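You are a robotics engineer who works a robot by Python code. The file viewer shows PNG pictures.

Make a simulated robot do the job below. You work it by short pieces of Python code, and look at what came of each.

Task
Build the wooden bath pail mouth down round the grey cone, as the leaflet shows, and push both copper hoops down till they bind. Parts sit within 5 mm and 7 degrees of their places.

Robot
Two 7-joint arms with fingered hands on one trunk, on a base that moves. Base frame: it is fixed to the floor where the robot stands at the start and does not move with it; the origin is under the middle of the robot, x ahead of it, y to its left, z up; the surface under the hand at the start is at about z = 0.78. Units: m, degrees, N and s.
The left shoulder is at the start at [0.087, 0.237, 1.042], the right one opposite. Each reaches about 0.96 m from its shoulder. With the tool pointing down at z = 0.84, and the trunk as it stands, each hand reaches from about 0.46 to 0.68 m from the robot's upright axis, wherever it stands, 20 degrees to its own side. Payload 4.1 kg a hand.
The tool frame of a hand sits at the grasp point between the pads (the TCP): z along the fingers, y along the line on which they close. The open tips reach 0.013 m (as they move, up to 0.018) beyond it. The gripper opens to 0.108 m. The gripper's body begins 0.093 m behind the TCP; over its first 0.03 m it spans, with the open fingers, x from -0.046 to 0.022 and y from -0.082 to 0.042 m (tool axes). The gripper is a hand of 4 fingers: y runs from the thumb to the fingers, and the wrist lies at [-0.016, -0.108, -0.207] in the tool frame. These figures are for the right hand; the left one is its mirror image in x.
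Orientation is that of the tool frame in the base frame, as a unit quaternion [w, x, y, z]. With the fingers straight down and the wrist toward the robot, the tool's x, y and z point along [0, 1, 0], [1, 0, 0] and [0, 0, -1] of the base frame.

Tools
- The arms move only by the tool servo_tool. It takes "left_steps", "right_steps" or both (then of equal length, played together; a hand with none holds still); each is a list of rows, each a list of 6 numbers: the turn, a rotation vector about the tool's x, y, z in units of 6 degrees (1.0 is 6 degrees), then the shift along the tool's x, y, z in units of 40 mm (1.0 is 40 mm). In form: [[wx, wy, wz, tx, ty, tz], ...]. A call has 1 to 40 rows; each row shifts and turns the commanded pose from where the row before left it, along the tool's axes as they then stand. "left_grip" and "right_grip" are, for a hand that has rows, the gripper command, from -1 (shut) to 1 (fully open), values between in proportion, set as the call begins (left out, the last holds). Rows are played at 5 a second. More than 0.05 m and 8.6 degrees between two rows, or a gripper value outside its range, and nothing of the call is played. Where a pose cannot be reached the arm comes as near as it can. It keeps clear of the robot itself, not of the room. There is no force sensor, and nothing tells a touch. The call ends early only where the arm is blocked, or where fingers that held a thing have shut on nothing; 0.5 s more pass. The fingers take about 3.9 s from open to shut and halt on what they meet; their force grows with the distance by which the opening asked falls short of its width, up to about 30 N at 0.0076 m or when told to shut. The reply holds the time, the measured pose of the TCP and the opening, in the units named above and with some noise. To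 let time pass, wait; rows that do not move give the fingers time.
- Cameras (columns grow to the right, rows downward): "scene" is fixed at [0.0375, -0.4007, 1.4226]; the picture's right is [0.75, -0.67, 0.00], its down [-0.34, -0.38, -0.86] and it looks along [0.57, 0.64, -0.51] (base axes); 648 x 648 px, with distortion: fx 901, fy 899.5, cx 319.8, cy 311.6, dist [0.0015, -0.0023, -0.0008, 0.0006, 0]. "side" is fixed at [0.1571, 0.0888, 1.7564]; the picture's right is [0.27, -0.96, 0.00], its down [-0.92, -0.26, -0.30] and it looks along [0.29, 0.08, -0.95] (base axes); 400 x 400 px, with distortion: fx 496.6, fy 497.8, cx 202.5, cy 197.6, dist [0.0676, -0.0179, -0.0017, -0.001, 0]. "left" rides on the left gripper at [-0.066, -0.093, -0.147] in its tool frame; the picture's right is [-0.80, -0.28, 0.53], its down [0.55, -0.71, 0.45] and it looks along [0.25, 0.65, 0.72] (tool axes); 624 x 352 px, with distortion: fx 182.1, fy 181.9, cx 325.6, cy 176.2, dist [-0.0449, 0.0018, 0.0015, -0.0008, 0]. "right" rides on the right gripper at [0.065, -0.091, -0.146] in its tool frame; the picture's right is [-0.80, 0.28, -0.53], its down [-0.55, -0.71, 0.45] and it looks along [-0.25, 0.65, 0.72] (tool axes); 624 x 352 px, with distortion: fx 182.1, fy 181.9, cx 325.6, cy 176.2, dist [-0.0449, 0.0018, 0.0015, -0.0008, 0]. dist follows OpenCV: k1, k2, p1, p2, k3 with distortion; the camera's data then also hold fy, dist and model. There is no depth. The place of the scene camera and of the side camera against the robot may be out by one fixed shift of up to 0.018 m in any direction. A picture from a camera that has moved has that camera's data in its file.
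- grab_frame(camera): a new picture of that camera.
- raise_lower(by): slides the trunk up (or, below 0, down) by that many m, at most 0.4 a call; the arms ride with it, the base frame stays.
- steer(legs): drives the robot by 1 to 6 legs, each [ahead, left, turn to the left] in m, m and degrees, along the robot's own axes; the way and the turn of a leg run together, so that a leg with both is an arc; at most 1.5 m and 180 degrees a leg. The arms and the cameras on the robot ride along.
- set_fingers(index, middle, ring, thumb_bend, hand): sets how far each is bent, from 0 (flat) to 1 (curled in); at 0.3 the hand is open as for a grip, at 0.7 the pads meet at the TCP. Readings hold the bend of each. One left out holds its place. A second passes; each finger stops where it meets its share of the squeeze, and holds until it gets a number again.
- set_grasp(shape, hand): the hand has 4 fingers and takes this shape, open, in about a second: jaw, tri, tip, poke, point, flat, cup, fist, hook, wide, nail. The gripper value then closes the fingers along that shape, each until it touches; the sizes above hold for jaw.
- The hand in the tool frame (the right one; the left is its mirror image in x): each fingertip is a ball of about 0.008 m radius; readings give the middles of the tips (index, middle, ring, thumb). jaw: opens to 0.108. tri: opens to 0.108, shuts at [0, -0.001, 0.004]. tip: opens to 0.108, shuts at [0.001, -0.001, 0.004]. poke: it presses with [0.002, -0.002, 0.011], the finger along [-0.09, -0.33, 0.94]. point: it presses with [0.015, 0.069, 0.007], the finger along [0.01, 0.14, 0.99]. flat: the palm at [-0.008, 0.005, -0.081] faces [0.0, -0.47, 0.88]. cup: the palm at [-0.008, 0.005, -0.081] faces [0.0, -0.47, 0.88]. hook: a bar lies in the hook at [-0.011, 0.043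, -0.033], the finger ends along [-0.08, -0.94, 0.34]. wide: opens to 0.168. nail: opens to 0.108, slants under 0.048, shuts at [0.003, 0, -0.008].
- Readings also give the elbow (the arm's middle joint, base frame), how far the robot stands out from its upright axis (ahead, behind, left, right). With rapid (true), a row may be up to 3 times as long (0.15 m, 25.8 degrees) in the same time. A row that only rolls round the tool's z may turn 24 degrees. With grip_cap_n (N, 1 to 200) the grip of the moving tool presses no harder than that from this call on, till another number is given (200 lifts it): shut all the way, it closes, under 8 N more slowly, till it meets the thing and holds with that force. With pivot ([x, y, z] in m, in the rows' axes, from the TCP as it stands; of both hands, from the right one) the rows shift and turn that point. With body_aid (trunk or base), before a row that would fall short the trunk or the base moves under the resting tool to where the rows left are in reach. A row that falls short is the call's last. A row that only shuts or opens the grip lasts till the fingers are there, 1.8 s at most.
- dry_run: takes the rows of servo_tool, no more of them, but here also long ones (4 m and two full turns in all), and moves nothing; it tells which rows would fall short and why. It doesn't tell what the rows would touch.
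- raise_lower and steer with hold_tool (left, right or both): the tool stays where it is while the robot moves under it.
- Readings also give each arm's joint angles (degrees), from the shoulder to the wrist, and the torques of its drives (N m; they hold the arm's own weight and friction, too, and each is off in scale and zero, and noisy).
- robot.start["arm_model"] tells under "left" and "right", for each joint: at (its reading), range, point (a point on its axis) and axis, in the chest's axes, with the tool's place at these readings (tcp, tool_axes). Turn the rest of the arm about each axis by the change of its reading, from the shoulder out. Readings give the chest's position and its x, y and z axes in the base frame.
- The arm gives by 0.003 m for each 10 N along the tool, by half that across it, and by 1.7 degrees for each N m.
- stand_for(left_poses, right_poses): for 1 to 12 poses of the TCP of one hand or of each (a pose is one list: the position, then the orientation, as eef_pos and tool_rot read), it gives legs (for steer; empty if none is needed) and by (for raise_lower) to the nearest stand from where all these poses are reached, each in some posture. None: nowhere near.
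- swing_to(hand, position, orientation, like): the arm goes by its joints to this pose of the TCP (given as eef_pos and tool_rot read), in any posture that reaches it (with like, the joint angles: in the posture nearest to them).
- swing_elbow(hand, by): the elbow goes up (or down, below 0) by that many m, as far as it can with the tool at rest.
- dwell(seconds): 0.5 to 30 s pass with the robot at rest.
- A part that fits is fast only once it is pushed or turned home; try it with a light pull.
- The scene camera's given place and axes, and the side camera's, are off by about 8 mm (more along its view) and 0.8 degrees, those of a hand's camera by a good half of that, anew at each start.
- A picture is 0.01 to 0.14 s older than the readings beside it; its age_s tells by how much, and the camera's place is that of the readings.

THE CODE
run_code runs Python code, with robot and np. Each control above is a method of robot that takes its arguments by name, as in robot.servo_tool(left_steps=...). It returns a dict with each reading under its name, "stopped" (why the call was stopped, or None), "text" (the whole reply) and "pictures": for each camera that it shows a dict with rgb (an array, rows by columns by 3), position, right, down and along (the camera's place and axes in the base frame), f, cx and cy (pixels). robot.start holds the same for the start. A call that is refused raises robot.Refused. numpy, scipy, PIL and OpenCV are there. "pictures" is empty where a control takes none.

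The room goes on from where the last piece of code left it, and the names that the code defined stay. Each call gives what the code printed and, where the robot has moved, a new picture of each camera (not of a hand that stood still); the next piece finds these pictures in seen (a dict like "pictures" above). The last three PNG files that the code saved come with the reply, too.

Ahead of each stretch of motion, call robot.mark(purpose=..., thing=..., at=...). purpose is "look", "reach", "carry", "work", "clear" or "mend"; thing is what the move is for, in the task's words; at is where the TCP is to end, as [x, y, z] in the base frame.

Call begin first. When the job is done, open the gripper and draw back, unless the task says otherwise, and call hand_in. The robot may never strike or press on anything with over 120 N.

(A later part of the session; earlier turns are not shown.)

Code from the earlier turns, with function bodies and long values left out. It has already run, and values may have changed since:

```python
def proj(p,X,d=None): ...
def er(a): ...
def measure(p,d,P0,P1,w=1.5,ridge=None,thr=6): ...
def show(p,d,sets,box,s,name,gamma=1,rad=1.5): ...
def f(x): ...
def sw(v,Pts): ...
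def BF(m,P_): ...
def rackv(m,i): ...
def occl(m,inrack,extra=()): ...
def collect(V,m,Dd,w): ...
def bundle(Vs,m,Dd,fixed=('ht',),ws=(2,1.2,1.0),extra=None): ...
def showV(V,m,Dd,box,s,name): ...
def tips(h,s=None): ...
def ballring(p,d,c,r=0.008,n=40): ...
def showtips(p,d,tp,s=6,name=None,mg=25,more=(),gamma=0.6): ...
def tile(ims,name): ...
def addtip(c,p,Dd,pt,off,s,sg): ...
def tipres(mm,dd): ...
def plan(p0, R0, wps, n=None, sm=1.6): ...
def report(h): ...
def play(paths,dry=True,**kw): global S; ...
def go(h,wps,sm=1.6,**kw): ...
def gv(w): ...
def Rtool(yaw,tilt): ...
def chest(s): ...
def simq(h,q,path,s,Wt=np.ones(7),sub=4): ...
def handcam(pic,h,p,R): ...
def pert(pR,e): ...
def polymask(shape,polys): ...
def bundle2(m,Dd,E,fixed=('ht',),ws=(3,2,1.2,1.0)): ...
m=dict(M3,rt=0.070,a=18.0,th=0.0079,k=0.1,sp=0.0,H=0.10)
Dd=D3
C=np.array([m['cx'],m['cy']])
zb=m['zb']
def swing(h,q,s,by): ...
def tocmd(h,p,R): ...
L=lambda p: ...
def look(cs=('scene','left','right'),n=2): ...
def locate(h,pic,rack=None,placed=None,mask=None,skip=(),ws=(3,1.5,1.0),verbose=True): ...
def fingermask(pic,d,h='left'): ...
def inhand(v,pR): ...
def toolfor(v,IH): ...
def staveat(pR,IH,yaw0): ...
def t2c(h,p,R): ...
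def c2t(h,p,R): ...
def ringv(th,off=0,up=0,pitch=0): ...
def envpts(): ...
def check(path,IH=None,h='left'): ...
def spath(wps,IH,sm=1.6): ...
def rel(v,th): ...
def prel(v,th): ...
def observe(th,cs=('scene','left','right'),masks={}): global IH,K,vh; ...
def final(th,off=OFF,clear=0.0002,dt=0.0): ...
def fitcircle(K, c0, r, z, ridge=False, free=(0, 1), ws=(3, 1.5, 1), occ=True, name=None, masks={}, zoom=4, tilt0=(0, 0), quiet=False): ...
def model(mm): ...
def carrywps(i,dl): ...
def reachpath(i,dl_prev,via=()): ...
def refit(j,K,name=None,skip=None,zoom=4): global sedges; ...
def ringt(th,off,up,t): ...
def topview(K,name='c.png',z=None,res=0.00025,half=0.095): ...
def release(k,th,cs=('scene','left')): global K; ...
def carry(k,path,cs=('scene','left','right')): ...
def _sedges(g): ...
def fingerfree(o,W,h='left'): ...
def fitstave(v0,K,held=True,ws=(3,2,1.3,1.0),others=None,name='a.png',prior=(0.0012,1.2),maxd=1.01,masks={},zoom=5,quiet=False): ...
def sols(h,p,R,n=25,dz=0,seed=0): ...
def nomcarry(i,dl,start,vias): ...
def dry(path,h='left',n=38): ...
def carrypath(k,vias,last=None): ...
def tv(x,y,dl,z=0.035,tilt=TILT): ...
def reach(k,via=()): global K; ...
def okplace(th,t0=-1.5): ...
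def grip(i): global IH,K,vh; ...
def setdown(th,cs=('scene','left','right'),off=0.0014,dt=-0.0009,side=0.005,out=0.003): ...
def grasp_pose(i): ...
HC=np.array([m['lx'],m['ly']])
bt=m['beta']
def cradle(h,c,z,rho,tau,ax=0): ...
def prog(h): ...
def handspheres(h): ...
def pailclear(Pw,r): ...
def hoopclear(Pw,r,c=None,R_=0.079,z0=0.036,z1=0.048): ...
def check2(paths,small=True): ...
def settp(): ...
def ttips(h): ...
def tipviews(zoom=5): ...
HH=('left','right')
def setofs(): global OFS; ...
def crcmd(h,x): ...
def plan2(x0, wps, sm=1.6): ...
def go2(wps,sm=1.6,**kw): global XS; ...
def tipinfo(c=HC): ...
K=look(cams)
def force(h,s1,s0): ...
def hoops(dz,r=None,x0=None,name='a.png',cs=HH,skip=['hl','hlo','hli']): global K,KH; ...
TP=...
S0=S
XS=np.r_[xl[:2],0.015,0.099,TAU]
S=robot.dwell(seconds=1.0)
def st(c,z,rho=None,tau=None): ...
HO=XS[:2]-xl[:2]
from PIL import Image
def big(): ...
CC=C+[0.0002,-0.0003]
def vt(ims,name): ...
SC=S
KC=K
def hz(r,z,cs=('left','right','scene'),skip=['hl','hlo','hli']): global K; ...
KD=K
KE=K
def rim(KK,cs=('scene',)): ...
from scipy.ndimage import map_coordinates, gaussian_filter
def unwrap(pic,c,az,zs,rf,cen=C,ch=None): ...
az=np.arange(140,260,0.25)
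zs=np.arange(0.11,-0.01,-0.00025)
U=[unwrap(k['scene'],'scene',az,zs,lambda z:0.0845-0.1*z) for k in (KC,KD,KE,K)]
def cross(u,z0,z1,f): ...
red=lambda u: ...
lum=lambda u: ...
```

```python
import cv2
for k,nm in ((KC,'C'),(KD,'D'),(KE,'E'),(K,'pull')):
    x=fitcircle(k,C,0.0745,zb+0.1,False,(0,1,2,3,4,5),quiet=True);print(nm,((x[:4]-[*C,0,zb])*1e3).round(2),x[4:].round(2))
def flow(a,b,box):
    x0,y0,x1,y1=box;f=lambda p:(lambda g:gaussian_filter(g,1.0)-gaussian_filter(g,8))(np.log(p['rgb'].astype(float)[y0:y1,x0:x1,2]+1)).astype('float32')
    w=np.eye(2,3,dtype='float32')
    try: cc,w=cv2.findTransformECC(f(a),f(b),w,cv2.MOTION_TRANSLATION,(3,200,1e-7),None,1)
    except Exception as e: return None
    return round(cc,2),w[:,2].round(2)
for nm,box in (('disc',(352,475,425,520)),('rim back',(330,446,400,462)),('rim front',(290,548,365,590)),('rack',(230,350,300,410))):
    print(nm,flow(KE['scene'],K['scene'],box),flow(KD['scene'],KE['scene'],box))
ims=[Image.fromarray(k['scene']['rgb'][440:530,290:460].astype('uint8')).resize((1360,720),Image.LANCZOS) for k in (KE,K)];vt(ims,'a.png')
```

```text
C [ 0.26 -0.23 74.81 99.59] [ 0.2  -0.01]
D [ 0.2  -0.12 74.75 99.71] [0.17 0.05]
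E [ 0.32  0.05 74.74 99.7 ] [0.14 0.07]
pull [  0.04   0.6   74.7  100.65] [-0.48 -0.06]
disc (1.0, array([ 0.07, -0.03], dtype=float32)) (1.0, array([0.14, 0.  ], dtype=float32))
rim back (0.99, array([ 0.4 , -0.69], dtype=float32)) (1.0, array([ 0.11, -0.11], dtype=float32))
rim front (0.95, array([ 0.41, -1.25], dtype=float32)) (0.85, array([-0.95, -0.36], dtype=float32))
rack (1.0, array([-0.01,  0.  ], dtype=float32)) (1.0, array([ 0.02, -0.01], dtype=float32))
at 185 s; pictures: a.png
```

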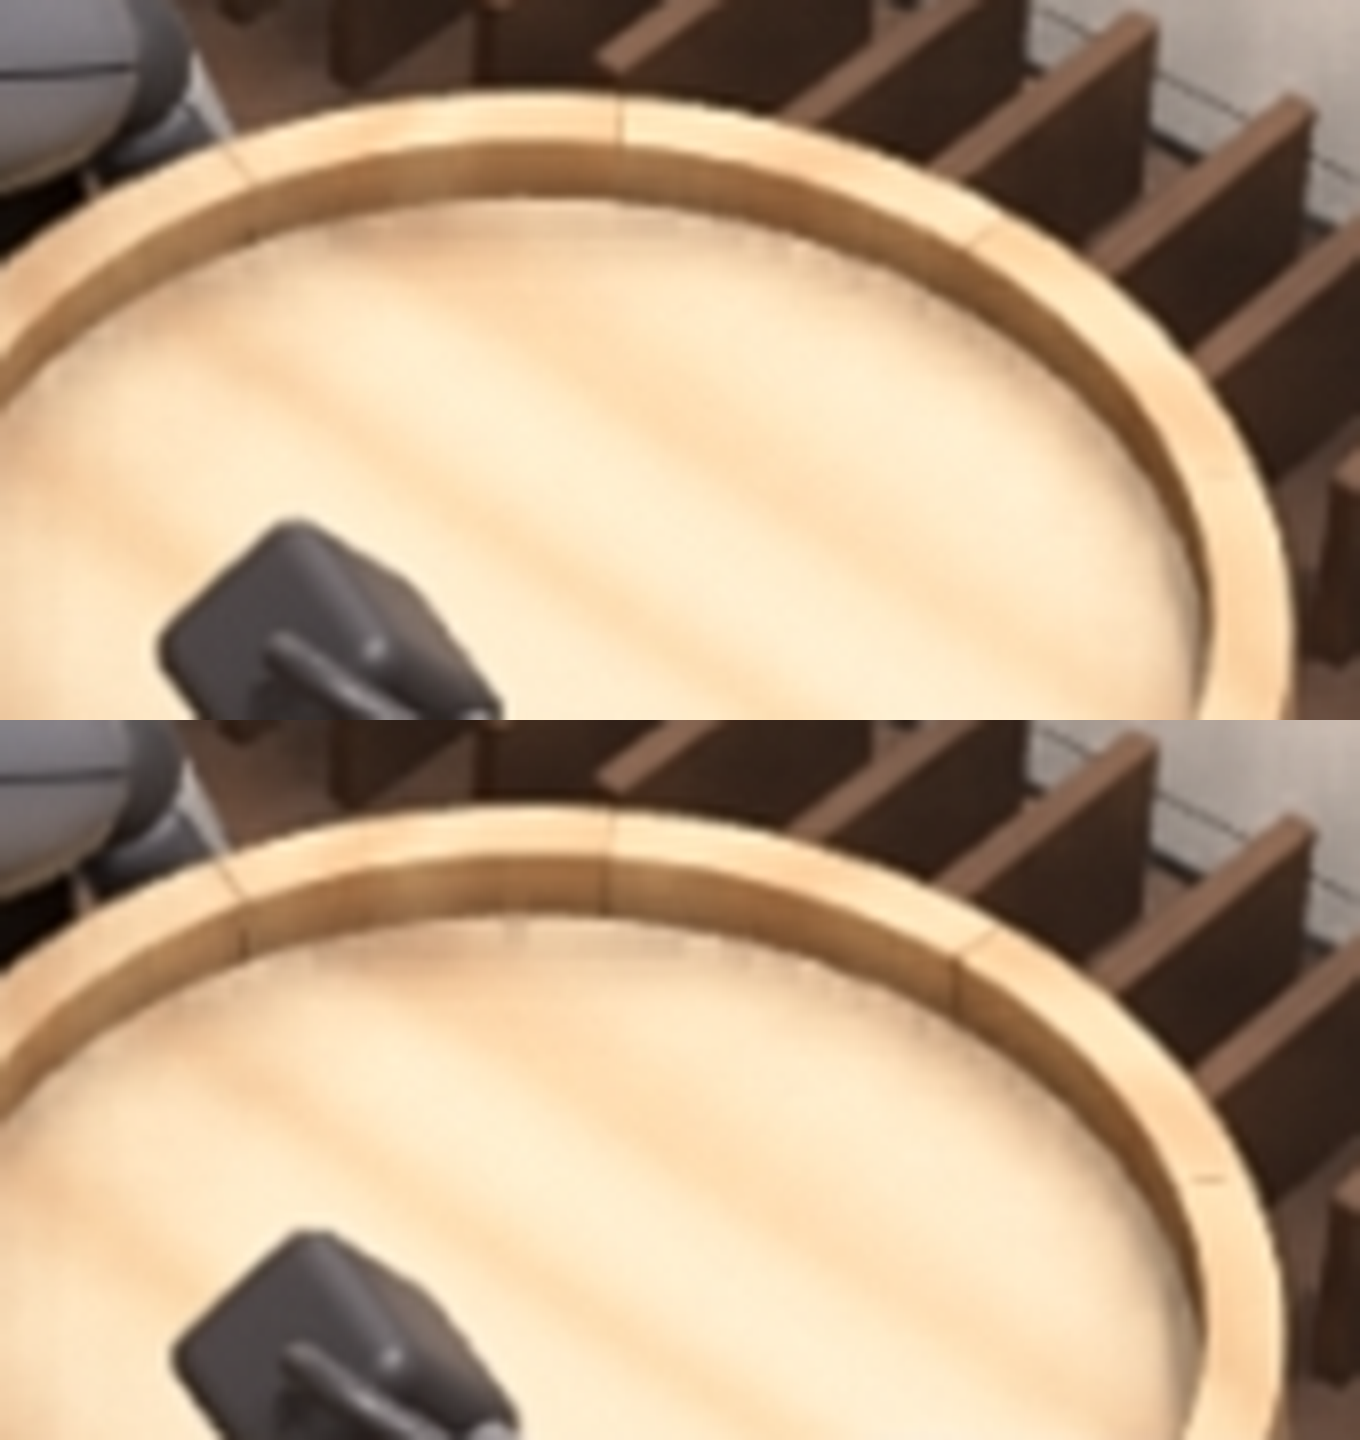

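```python
KP=K
robot.mark(purpose='work',thing='large copper hoop',at=[float(v) for v in crcmd('left',st(CC,0.0085,0.078))[0]])
go2([(st(CC+[0.0005,0],0.0125,0.0785),0.002),(st(CC+[0.0007,0],0.0082,0.078),0.002)],1.2)
for h in HH: print(h,force(h,S,S0),force(h,S,SC))
KF=look(('scene',))
robot.mark(purpose='clear',thing='large copper hoop',at=[float(v) for v in crcmd('left',st(CC,0.034,0.099))[0]])
go2([(st(CC,0.0115,0.089),0.005),(st(CC,0.014,0.098),0.005),(st(CC,0.034,0.099),0.008)],1.4,left_grip=gv(0.082),right_grip=gv(0.082))
hz(0.083,0.025)
for h in HH: print(h,force(h,S,S0),force(h,S,SC))
def hoopz(pics,zt=0.025,bands=((160,175),(175,190),(190,200))):
    U=[unwrap(k,'scene',az,zs,lambda z:0.0845-0.1*z) for k in pics]
    for a0,a1 in bands:
        j=(az>=a0)&(az<a1);print(a0,a1,' | '.join('rim %.2f top %.2f bot %.2f'%(cross(u[:,j],0.095,0.105,lum),cross(u[:,j],zt-0.007,zt+0.007,red),cross(u[:,j],zt-0.022,zt-0.008,red)) for u in U))
hoopz([k['scene'] for k in (KE,KP,KF,K)])
x=fitcircle(K,C,0.0745,zb+0.1,False,(0,1,2,3,4,5),quiet=True);print(((x[:4]-[*C,0,zb])*1e3).round(2),x[4:].round(2))
```

```text
left t 186.7 stop None p [0.4264 0.0553 0.8073] err mm [-1.8  6.9  1.9] deg [ 0.51 -0.06  0.31] w 0.0843 
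  q [101.7, 39.6, -111.0, 121.4, 38.2, -59.2, 143.9] tips [[0.0049, 0.0518, 0.0029], [0.0093, -0.0029, -0.061], [0.0273, -0.0058, -0.0693], [0.0057, -0.0543, 0.0021]] chest [-0.1772, 0.1011, 1.0335]
right t 186.7 stop None p [ 0.4409 -0.0812  0.8044] err mm [ 0.4 -9.1  2.7] deg [-0.07 -0.02 -0.27] w 0.0878 
  q [39.7, 53.0, -24.0, 105.8, -120.6, 72.8, -134.0] tips [[-0.0041, 0.0522, 0.0025], [-0.0086, -0.0032, -0.0612], [-0.0272, -0.0057, -0.0687], [-0.0062, -0.0552, 0.0027]] chest [-0.1772, 0.1011, 1.0335]
torques [18.98, -4.39, 10.97, 0.93, -2.32, 3.3, 0.69] [19.5, -2.24, 4.05, 7.52, 3.63, -3.02, 1.14]
left [  6.4 -19.8  -7.6] [ 1.7  1.2 -8.4]
right [-1.8 19.6 -3.7] [ 3.1  0.8 -5.4]
left t 189.7 stop None p [0.4254 0.0744 0.8279] err mm [ 0.4  0.9 -3.3] deg [ 0.09 -0.02  0.21] w 0.0802 
  q [103.4, 43.8, -110.8, 124.8, 39.1, -58.6, 142.8] tips [[0.0005, 0.048, 0.0037], [0.0087, -0.0042, -0.0509], [0.0267, -0.0081, -0.0606], [0.005, -0.0489, 0.0035]] chest [-0.1745, 0.1001, 1.0344]
right t 189.7 stop None p [ 0.4429 -0.0978  0.8258] err mm [ 0.6 -0.6 -1.7] deg [ 0.41  0.33 -0.3 ] w 0.0783 
  q [40.6, 55.7, -22.6, 105.4, -116.7, 73.3, -135.2] tips [[-0.0008, 0.0477, 0.004], [-0.0093, -0.0049, -0.0503], [-0.027, -0.0082, -0.0592], [-0.0055, -0.048, 0.0015]] chest [-0.1745, 0.1001, 1.0344]
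torques [20.35, 4.99, 7.32, 0.18, -1.34, -0.25, -0.03] [18.79, 10.3, 8.88, 3.02, 0.52, -0.83, 0.45]
locate left 105 0.18 vs reading mm [-1.3 -0.5  1.1] sd [0.1 0.2 0.2] vs cmd mm [-0.9  0.4 -2.2] deg [0.16 0.08 0.21]
locate right 114 0.11 vs reading mm [-1.3  0.7  1.1] sd [0.2 0.2 0.2] vs cmd mm [-0.7  0.1 -0.6] deg [ 0.52  0.34 -0.38]
('left',) 20.6
('right',) 23.7
('scene',) 23.6
('left', 'right', 'scene') 23.5
left r [0.1004 0.1027] z [0.0335 0.0325] az [ 63.7412 120.8007]
right r [0.0968 0.1002] z [0.0306 0.0326] az [ -62.7404 -120.9306]
left [0.7 2.2 4.2] [-4.2 23.2  3. ]
right [-2.9 -3.4  2.8] [  1.4 -22.9   1.7]
160 175 rim 100.17 top 22.44 bot 8.76 | rim 99.89 top 22.89 bot 9.26 | rim 100.21 top 22.45 bot 8.67 | rim 98.79 top 21.53 bot 7.62
175 190 rim 99.79 top 22.32 bot 8.86 | rim 100.25 top 23.40 bot 9.42 | rim 99.84 top 22.45 bot 8.87 | rim 99.00 top 21.79 bot 8.40
190 200 rim 99.73 top 22.67 bot 12.99 | rim 100.56 top 23.73 bot 13.09 | rim 99.75 top 22.83 bot 13.00 | rim 99.22 top 22.21 bot 12.98
[-0.24  0.26 74.76 99.77] [ 0.13 -0.01]
at 190 s; pictures: scene, right, left, side
```

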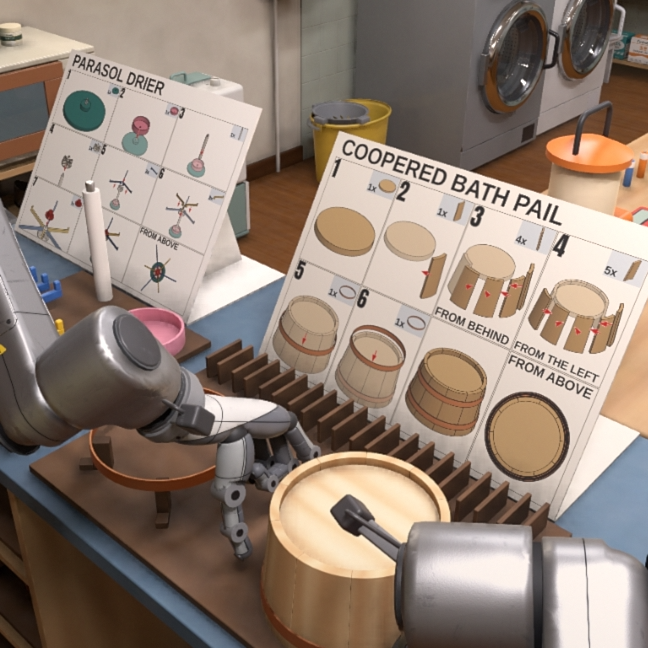

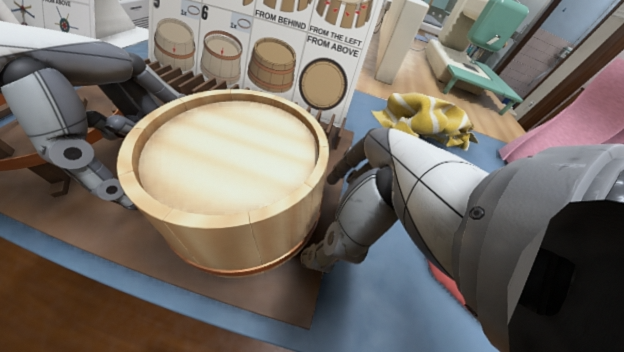

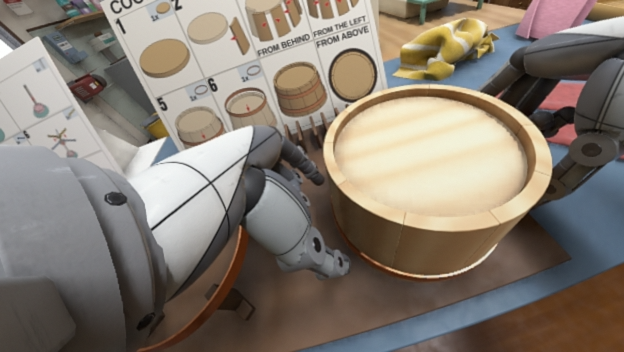

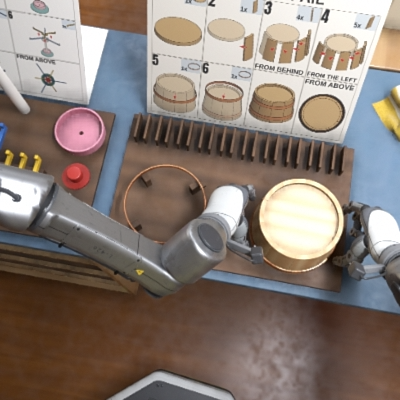

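```python
KL=K
TPold=dict(TP);settp();print(TP)
HOP=HO.copy();x_up=st(CC,0.125,0.098,19);HO=np.array([-0.003,0.0005])
WPS=[(x_up,0.018),(st(0.5*(C+HC),0.14,0.097,19),0.022),(st(HC+[0.002,-0.02],0.115,0.097,19),0.022),(st(HC,0.09,0.096,19),0.015),(st(HC,0.066,0.096,19),0.012)]
Z=plan2(XS,WPS,2.4);print(Z.round(3))
check2({h:[crcmd(h,x) for x in Z] for h in HH},True)
```

```text
{'left': (array([0.0005, 0.048 , 0.0037]), array([ 0.005 , -0.0489,  0.0035])), 'right': (array([-0.0008,  0.0477,  0.004 ]), array([-0.0055, -0.048 ,  0.0015]))}
[[ 0.433 -0.01   0.038  0.099 20.92 ]
 [ 0.433 -0.01   0.048  0.099 20.687]
 [ 0.433 -0.01   0.065  0.099 20.322]
 [ 0.433 -0.01   0.082  0.098 19.939]
 [ 0.433 -0.01   0.1    0.098 19.557]
 [ 0.433 -0.007  0.115  0.098 19.223]
 [ 0.432  0.004  0.125  0.098 19.038]
 [ 0.43   0.023  0.129  0.098 19.   ]
 [ 0.428  0.044  0.131  0.098 19.   ]
 [ 0.425  0.065  0.134  0.097 19.   ]
 [ 0.423  0.086  0.137  0.097 19.   ]
 [ 0.421  0.107  0.138  0.097 19.   ]
 [ 0.419  0.128  0.136  0.097 19.   ]
 [ 0.417  0.148  0.132  0.097 19.   ]
 [ 0.415  0.169  0.127  0.097 19.   ]
 [ 0.413  0.189  0.122  0.097 19.   ]
 [ 0.411  0.209  0.117  0.097 19.   ]
 [ 0.409  0.224  0.109  0.097 19.   ]
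 [ 0.408  0.234  0.098  0.096 19.   ]
 [ 0.408  0.239  0.087  0.096 19.   ]
 [ 0.408  0.241  0.076  0.096 19.   ]
 [ 0.408  0.241  0.068  0.096 19.   ]
 [ 0.408  0.241  0.066  0.096 19.   ]]
left 23 pail [10, 11, 12, 14, 16, 22, 35, 52, 71, 91, 111, 131, 150, 169, 189, 208, 227, 241, 250, 254, 255, 254, 254]
  small hoop [37, 40, 49, 61, 76, 88, 93, 92, 84, 80, 79, 80, 80, 78, 73, 66, 59, 51, 42, 32, 22, 16, 14]
  board 0.028305864179142826 elbow [0.26 0.45 1.18] [ 104.   45. -119.  124.   38.  -56.  112.] [ 115.   83. -109.  137.   55.  -42.  141.] 3.0
right 23 pail [6, 7, 8, 10, 12, 13, 15, 17, 20, 22, 25, 26, 25, 23, 31, 30, 32, 37, 41, 41, 35, 31, 30]
  small hoop [255, 254, 255, 256, 258, 259, 250, 234, 215, 196, 178, 161, 142, 124, 105, 88, 72, 57, 44, 31, 20, 15, 13]
  board 0.026470717985516035 elbow [ 0.13 -0.42  0.9 ] [  41.   29.  -41.  105. -136.   73. -135.] [  67.   57.  -22.  108. -114.   92. -108.] 3.0
hands apart 0.07861607329490158
at 190 s; pictures: none, as the robot has not moved
```

```python
x_up[2]=0.131
WPS=[(x_up,0.018),(st(0.5*(C+HC),0.14,0.097,19),0.024),(st(HC+[0.002,-0.02],0.115,0.097,19),0.024),(st(HC,0.09,0.096,19),0.016),(st(HC,0.056,0.095,19),0.012)]
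robot.mark(purpose='reach',thing='small copper hoop',at=[float(v) for v in crcmd('left',st(HC,0.043,0.084,19))[0]])
go2(WPS,2.4)
S0=S
SK=['hl','hlo','hli','hs','hso','hsi']
xs=hoops(0,x0=np.r_[HC,m['rs'],zb+0.048,0,0],cs=('left','right','scene','side'),name='c.png')
tipinfo(xs[:2])
for h in HH: print(h,((ttips(h)-np.r_[xs[:2],zb])@np.c_[er(bt),er(bt+90),[0,0,1]]*1e3).round(1))
tipviews(4)
```

```text
left t 195.2 stop None p [0.4    0.32   0.8488] err mm [-0.2  0.3 -4.3] deg [-0.19  0.17 -0.1 ] w 0.0802 
  q [100.8, 82.1, -118.0, 136.2, 36.0, -43.2, 117.2] tips [[0.0005, 0.048, 0.0037], [0.0087, -0.0042, -0.0509], [0.0267, -0.0081, -0.0606], [0.005, -0.0489, 0.0035]] chest [-0.1737, 0.1032, 1.0346]
right t 195.2 stop None p [0.4177 0.1585 0.8487] err mm [ 1.4 -0.6 -0.1] deg [ 0.03 -0.06 -0.32] w 0.0783 
  q [63.4, 29.4, -41.4, 106.0, -136.6, 89.0, -107.6] tips [[-0.0008, 0.0477, 0.004], [-0.0093, -0.0049, -0.0503], [-0.027, -0.0082, -0.0592], [-0.0055, -0.048, 0.0015]] chest [-0.1737, 0.1032, 1.0346]
torques [15.42, 1.03, 7.1, 1.11, -1.15, 0.11, -0.03] [21.07, 4.55, 8.75, 2.78, 0.08, -0.67, 0.45]
locate left 120 0.1 vs reading mm [0.5 1.  1.7] sd [0.2 0.2 0.3] vs cmd mm [ 0.3  1.3 -2.6] deg [-0.26  0.2  -0.04]
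locate right 139 0.1 vs reading mm [-1.1  1.2  2.3] sd [0.2 0.2 0.3] vs cmd mm [0.2 0.6 2.2] deg [ 0.04  0.05 -0.35]
circle [ 0.4106  0.2401  0.0776  0.8395  0.3432 -0.1527] moved [-0.  -0.2  0.  -0.1  0.3 -0.2] {'left': 84, 'right': 117, 'scene': 65, 'side': 116}
left r [0.0948 0.0975] z [0.0547 0.0544] az [ 60.8864 121.4769]
right r [0.0945 0.0966] z [0.0558 0.0556] az [ -61.1744 -121.376 ]
left [[ 46.1  82.8  54.7]
 [-50.9  83.1  54.4]]
right [[ 45.6 -82.8  55.8]
 [-50.3 -82.4  55.6]]
at 195 s; pictures: scene, right, left, side, a.png, b.png
```

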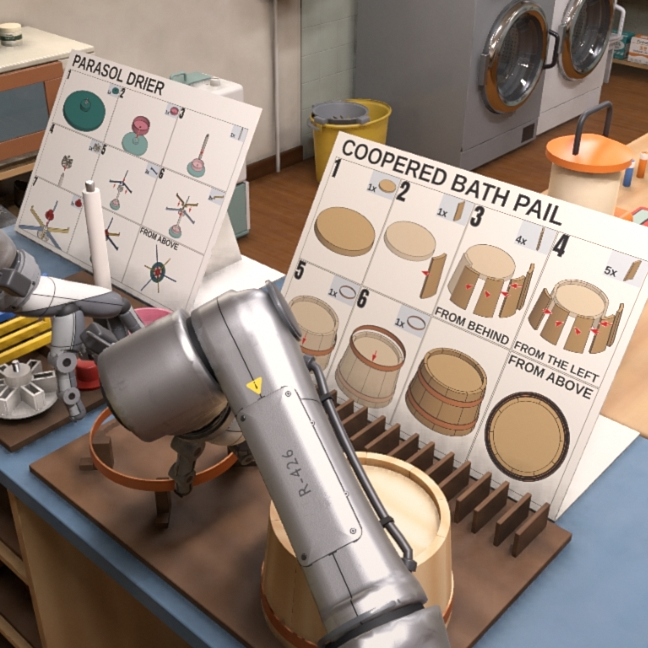

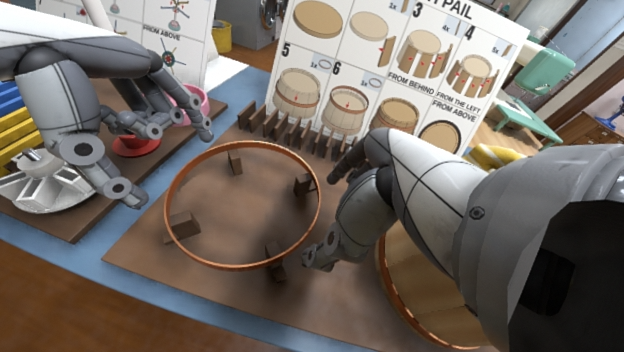

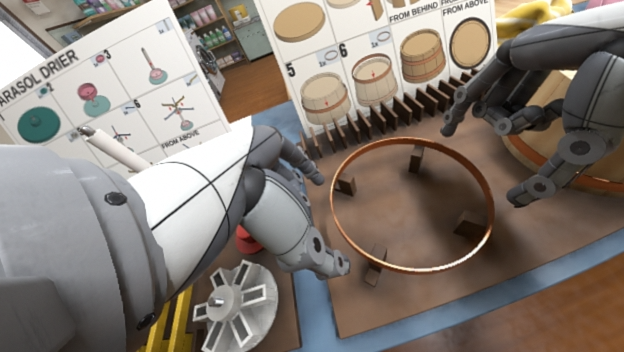

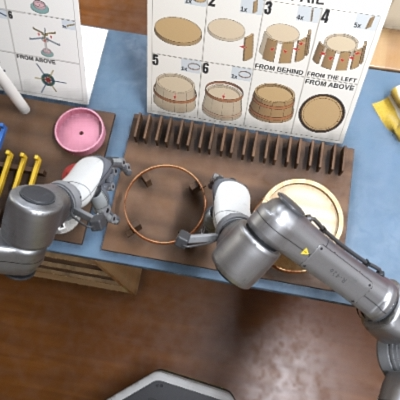

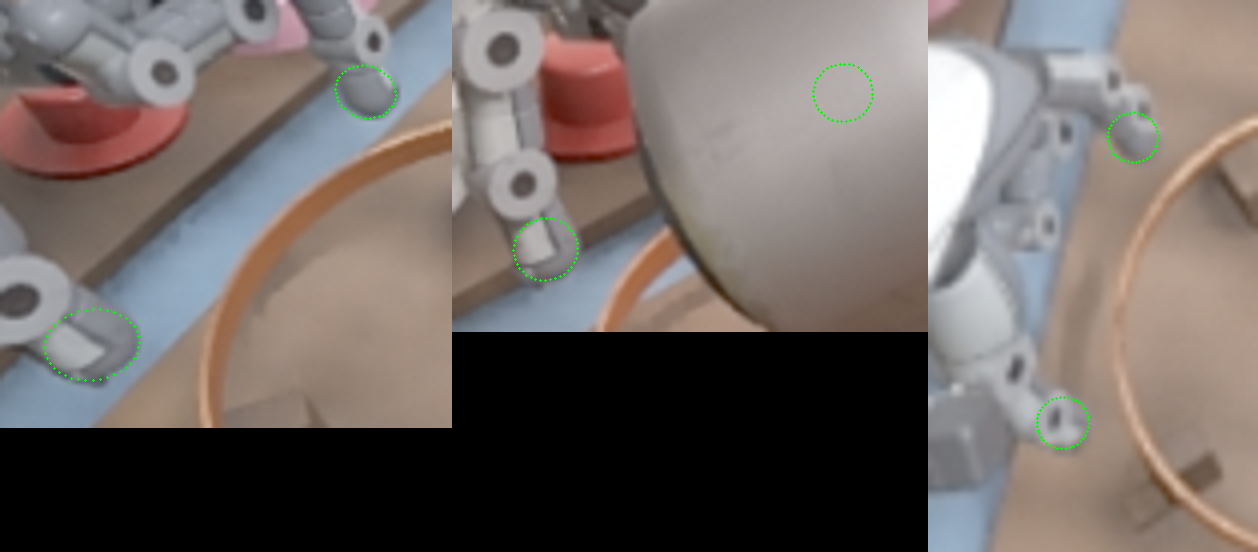

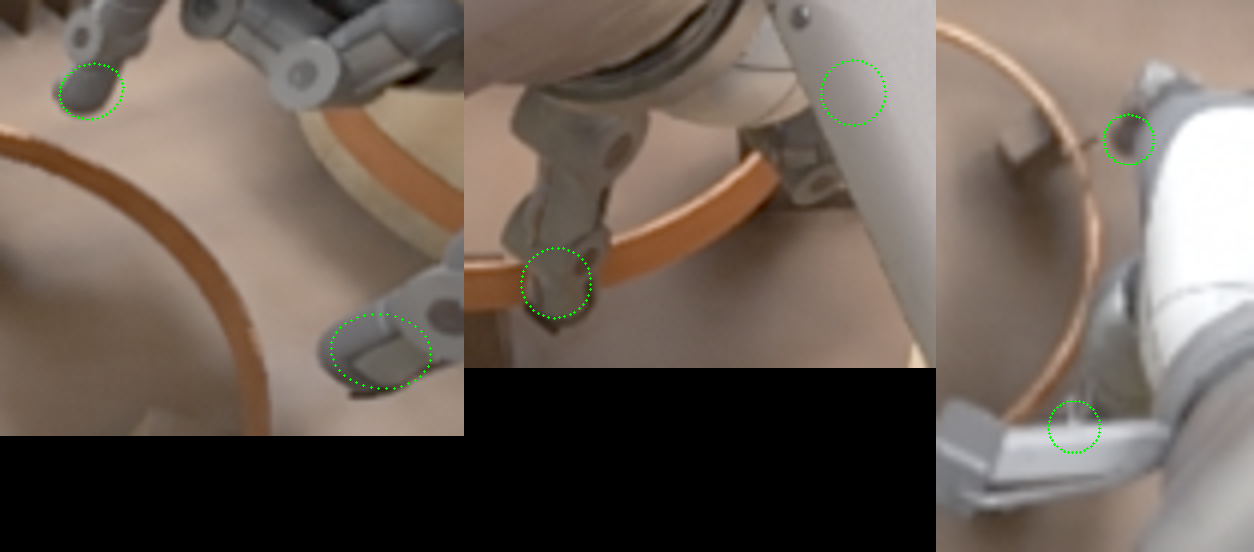

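```python
go2([(st(HC,0.0445,0.091),0.005),(st(HC,0.0442,0.086),0.003),(st(HC,0.0442,0.0783),0.002)],1.6)
xs=hoops(0,x0=xs,cs=('left','right','scene','side'),name='c.png',skip=SK)
tipinfo(xs[:2])
for h in HH: print(h,force(h,S,S0))
tipviews(4)
```

```text
left t 197.7 stop None p [0.4011 0.304  0.8398] err mm [-1.1  4.4 -1.5] deg [-0.01 -0.06  0.44] w 0.0861 
  q [99.7, 78.8, -118.2, 135.7, 32.9, -45.0, 121.6] tips [[0.0021, 0.0522, 0.0032], [0.0087, -0.0042, -0.0509], [0.0267, -0.0081, -0.0606], [0.0062, -0.0502, 0.0033]] chest [-0.1749, 0.1035, 1.0341]
right t 197.7 stop None p [0.4169 0.1755 0.8382] err mm [ 2.6 -3.6  1.2] deg [-0.13 -0.06 -0.32] w 0.0874 
  q [63.7, 27.3, -43.2, 104.6, -138.6, 88.5, -106.5] tips [[-0.0011, 0.0488, 0.0035], [-0.0092, -0.0043, -0.0552], [-0.0272, -0.0081, -0.0633], [-0.0063, -0.0515, 0.0035]] chest [-0.1749, 0.1035, 1.0341]
torques [16.24, -3.4, 8.81, 4.55, -1.53, 2.35, 0.22] [22.83, -1.67, 7.88, 4.05, 0.83, -2.44, 0.74]
locate left 44 0.2 vs reading mm [ 0.2  0.1 -1.2] sd [0.2 0.4 0.6] vs cmd mm [-0.9  4.4 -2.6] deg [0.14 0.02 0.43]
locate right 31 0.14 vs reading mm [-1.3  0.  -0. ] sd [0.3 0.6 0.7] vs cmd mm [ 1.3 -3.6  1.2] deg [-0.13  0.02 -0.39]
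circle [ 0.4106  0.2403  0.0776  0.8392 -0.3371  0.3682] moved [ 0.1  0.3  0.  -0.3 -0.7  0.5] {'left': 39, 'right': 84, 'scene': 52, 'side': 95}
left r [0.0838 0.0853] z [0.043  0.0422] az [ 54.0446 128.6125]
right r [0.0826 0.0854] z [0.0434 0.0406] az [ -55.1863 -128.5776]
left [ -0.4 -10.2  -1.6]
right [-0.2 10.2 -1.4]
at 198 s; pictures: scene, right, left, side, a.png, b.png
```

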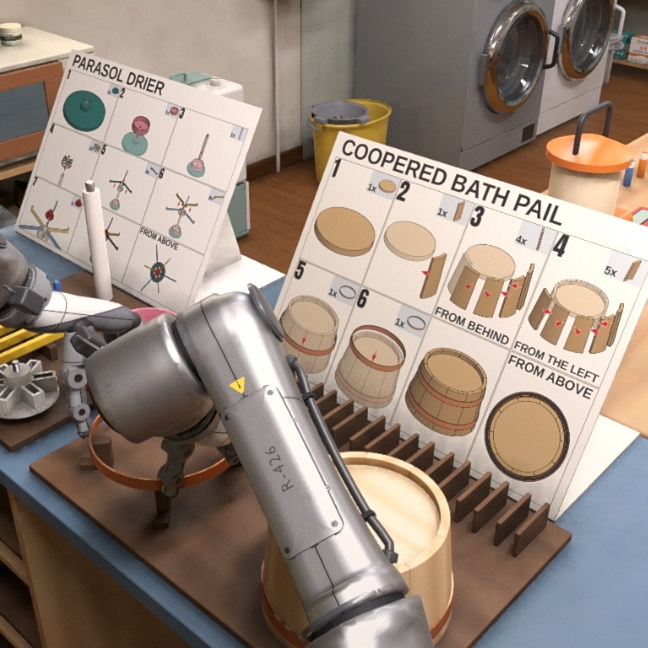

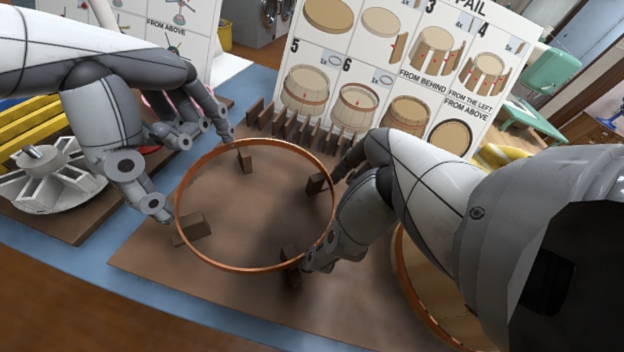

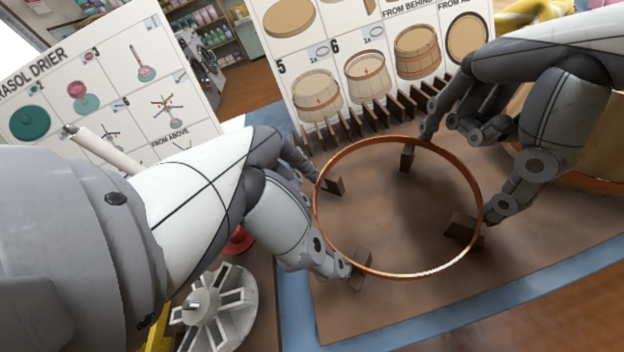

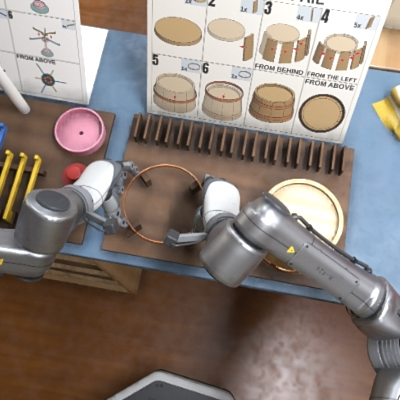

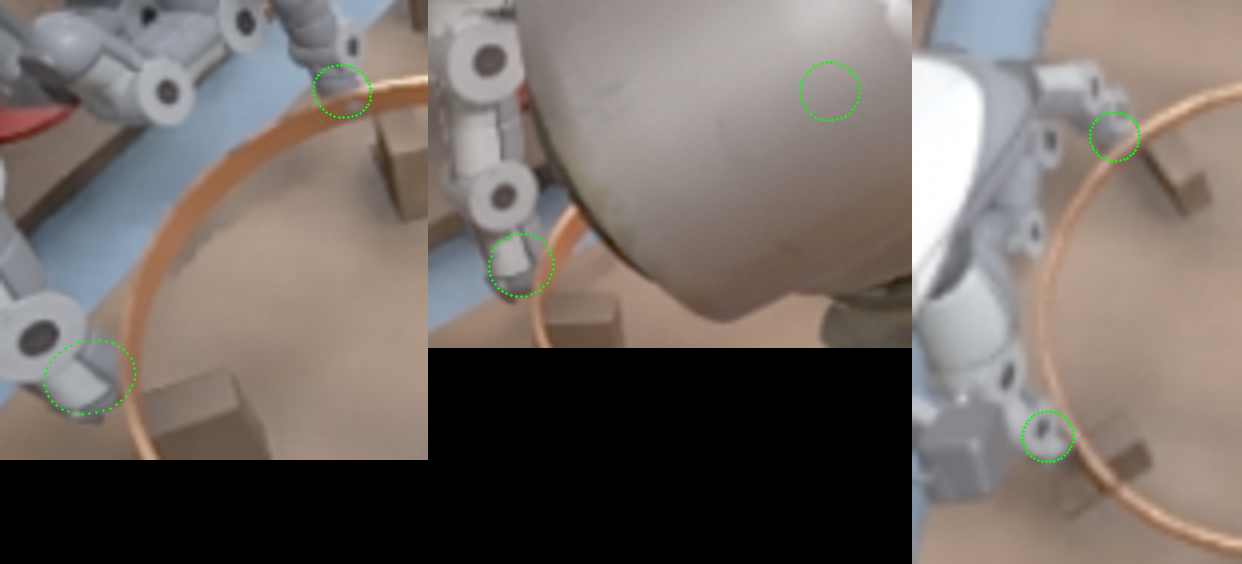

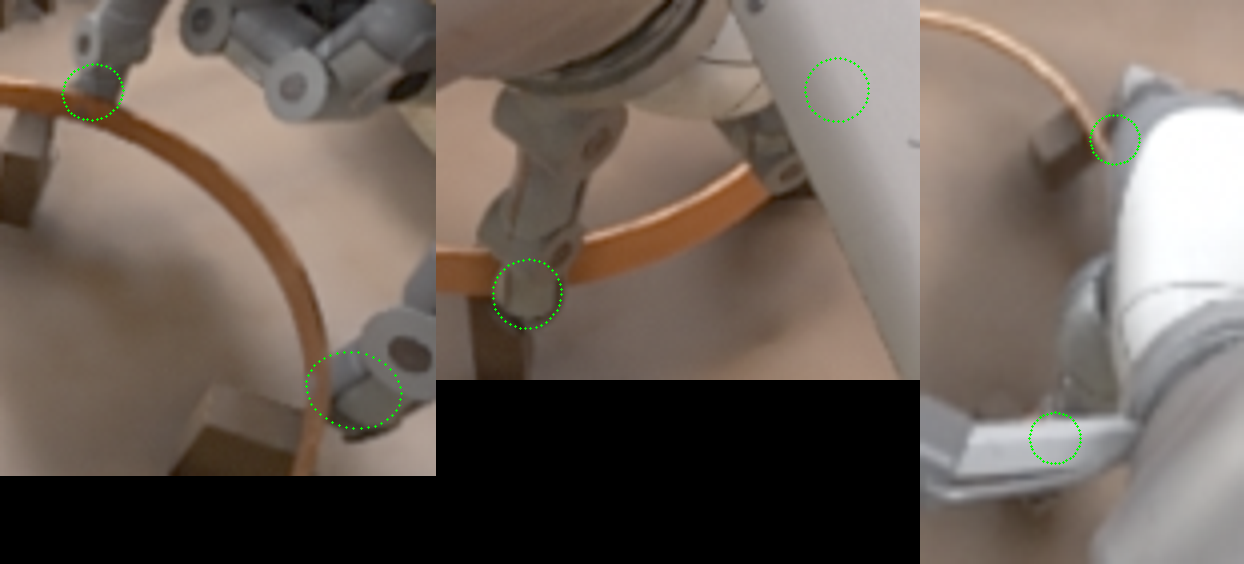

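```python
robot.mark(purpose='carry',thing='small copper hoop',at=[float(v) for v in crcmd('left',st(C,0.078,0.0775,19))[0]])
go2([(st(HC,0.052,0.0775),0.003),(st(HC,0.085,0.0775),0.009)],1.6)
xs=hoops(0.0405,x0=xs,cs=('left','right','scene','side'),name='c.png',skip=SK)
tipinfo(xs[:2]);print('HO',XS[:2]-xs[:2],'top-cmd',xs[3]-zb-XS[2])
for h in HH: print(h,force(h,S,S0))
```

```text
left t 199.8 stop None p [0.4026 0.3034 0.8792] err mm [ 0.3  4.8 -2.9] deg [0.14 0.08 0.25] w 0.0849 
  q [106.0, 80.8, -117.4, 137.3, 42.4, -45.8, 116.3] tips [[0.0026, 0.052, 0.004], [0.0086, -0.003, -0.0613], [0.0264, -0.0064, -0.0695], [0.0059, -0.0511, 0.0022]] chest [-0.1733, 0.1034, 1.0338]
right t 199.8 stop None p [0.4179 0.1756 0.8771] err mm [ 3.7 -4.5 -0.7] deg [-0.29  0.09 -0.3 ] w 0.0861 
  q [67.3, 27.4, -40.8, 104.1, -135.4, 91.7, -106.9] tips [[-0.0011, 0.0488, 0.0035], [-0.0091, -0.0034, -0.0614], [-0.0268, -0.0049, -0.0696], [-0.0059, -0.0527, 0.0023]] chest [-0.1733, 0.1034, 1.0338]
torques [17.81, -5.16, 10.87, 4.38, -1.91, 2.92, 0.54] [24.56, -2.39, 9.4, 3.75, 1.0, -3.39, 0.9]
locate left 37 0.16 vs reading mm [-0.7  0.1  0.8] sd [0.3 0.5 0.6] vs cmd mm [-0.4  4.9 -2.1] deg [0.03 0.13 0.28]
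locate right 36 0.12 vs reading mm [-1.4  0.1 -0. ] sd [0.3 0.6 0.8] vs cmd mm [ 2.3 -4.4 -0.7] deg [-0.28  0.17 -0.33]
circle [ 0.4111  0.2399  0.0776  0.8788 -0.428   0.4454] moved [ 0.5 -0.4  0.  -0.9 -0.1  0.1] {'left': 52, 'right': 87, 'scene': 56, 'side': 87}
left r [0.0837 0.0859] z [0.0833 0.0848] az [ 54.0979 129.0471]
right r [0.0824 0.0854] z [0.0822 0.0809] az [ -54.6697 -129.1872]
HO [-0.0036  0.0009] top-cmd 0.0021206693256173026
left [  3.3 -14.4  -1.1]
right [-0.1 13.   1.6]
at 200 s; pictures: scene, right, left, side
```

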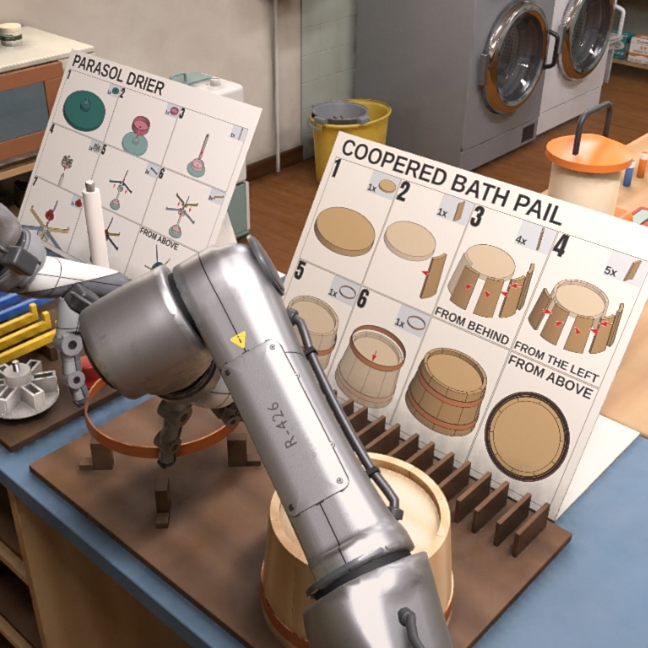

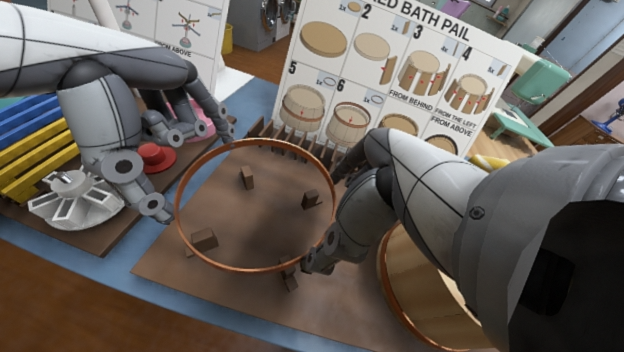

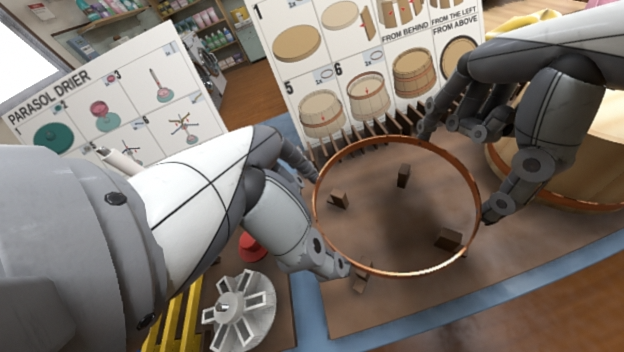

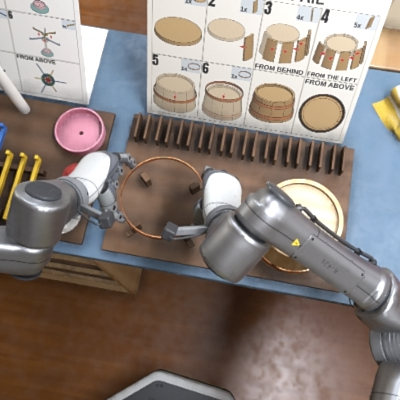

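```python
HO=np.array([-0.0039,0.0037]);CP=C+[-0.0002,0.0002]
WPS=[(st(HC+[0.003,-0.03],0.122,0.0775),0.014),(st(HC+[0.007,-0.07],0.133,0.0775),0.018),(st(CP+[-0.001,0.012],0.131,0.0772),0.018),(st(CP,0.126,0.0772),0.008),(st(CP,0.117,0.0772),0.005)]
Z=plan2(XS,WPS,2.4);check2({h:[crcmd(h,x) for x in Z] for h in HH},False)
go2(WPS,2.4)
xs=hoops(0.032,x0=np.r_[CP,xs[2:]],cs=('left','right','scene','side'),name='c.png',skip=SK)
tipinfo(xs[:2]);print('HO',XS[:2]-xs[:2],'top',xs[3]-zb)
xr=fitcircle(K,C,0.0745,zb+0.1,False,(0,1,2,3,4,5),quiet=True);print('rim',((xr[:4]-[*C,0,zb])*1e3).round(2),xr[4:].round(2),'hoop-rim',(xs[:2]-xr[:2])*1e3)
for h in HH: print(h,force(h,S,S0))
big()
```

```text
left 22 pail [237, 233, 226, 218, 208, 194, 178, 162, 145, 129, 112, 96, 81, 65, 51, 38, 28, 22, 17, 13, 10, 9]
  board 0.07804249043952627 elbow [0.11 0.63 1.2 ] [ 106.   43. -117.  122.   43.  -57.  116.] [ 115.   80. -107.  137.   58.  -46.  134.] 3.0
right 22 pail [56, 57, 55, 52, 48, 43, 40, 40, 30, 22, 21, 20, 20, 20, 20, 20, 19, 17, 13, 9, 7, 6]
  board 0.0760236213184482 elbow [ 0.27 -0.21  0.94] [  52.   27.  -41.  104. -135.   83. -130.] [  69.   55.  -23.  109. -115.   93. -107.] 2.0
hands apart 0.04039502757479699
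left t 204.7 stop None p [0.4277 0.0503 0.9099] err mm [ 0.6  2.1 -4.2] deg [0.37 0.35 0.29] w 0.0839 
  q [114.9, 43.4, -107.8, 123.1, 56.5, -56.7, 134.5] tips [[0.0019, 0.05, 0.0044], [0.0086, -0.003, -0.0613], [0.0264, -0.0064, -0.0695], [0.0059, -0.0511, 0.0022]] chest [-0.1751, 0.0999, 1.0343]
right t 204.7 stop None p [ 0.4399 -0.0773  0.9085] err mm [ 1.  -7.7 -1.3] deg [-0.22  0.03 -0.39] w 0.0839 
  q [51.0, 55.7, -22.1, 107.5, -115.5, 83.0, -130.2] tips [[-0.0034, 0.0502, 0.0041], [-0.0091, -0.0034, -0.0614], [-0.0268, -0.0049, -0.0696], [-0.0059, -0.0527, 0.0023]] chest [-0.1751, 0.0999, 1.0343]
torques [22.15, -0.42, 12.52, -1.26, -2.81, 2.6, 0.65] [21.6, 1.65, 7.33, 4.48, 2.84, -3.04, 0.95]
locate left 79 0.09 vs reading mm [-0.4 -0.2  0.4] sd [0.4 0.3 0.3] vs cmd mm [ 0.2  1.9 -3.8] deg [0.41 0.33 0.18]
locate right 108 0.12 vs reading mm [-0.6  0.1  1. ] sd [0.3 0.2 0.3] vs cmd mm [ 0.4 -7.6 -0.3] deg [-0.27  0.07 -0.32]
circle [ 0.4348 -0.0133  0.0776  0.9102  0.0488  0.5942] moved [-1.4 -0.3  0.  -0.5  0.5  0.1] {'left': 56, 'right': 67, 'scene': 56, 'side': 84}
left r [0.0824 0.0846] z [0.1133 0.1152] az [ 53.723  128.2752]
right r [0.084  0.0857] z [0.1134 0.1133] az [ -55.0934 -129.7699]
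HO [-0.0025  0.004 ] top 0.11857167859025142
rim [-0.32  0.28 74.59 99.68] [ 0.28 -0.12] hoop-rim [-1.303  -0.3952]
left [  2.6 -12.8   4.6]
right [-1.4 13.9  1. ]
at 205 s; pictures: scene, right, left, side, a.png, b.png
```

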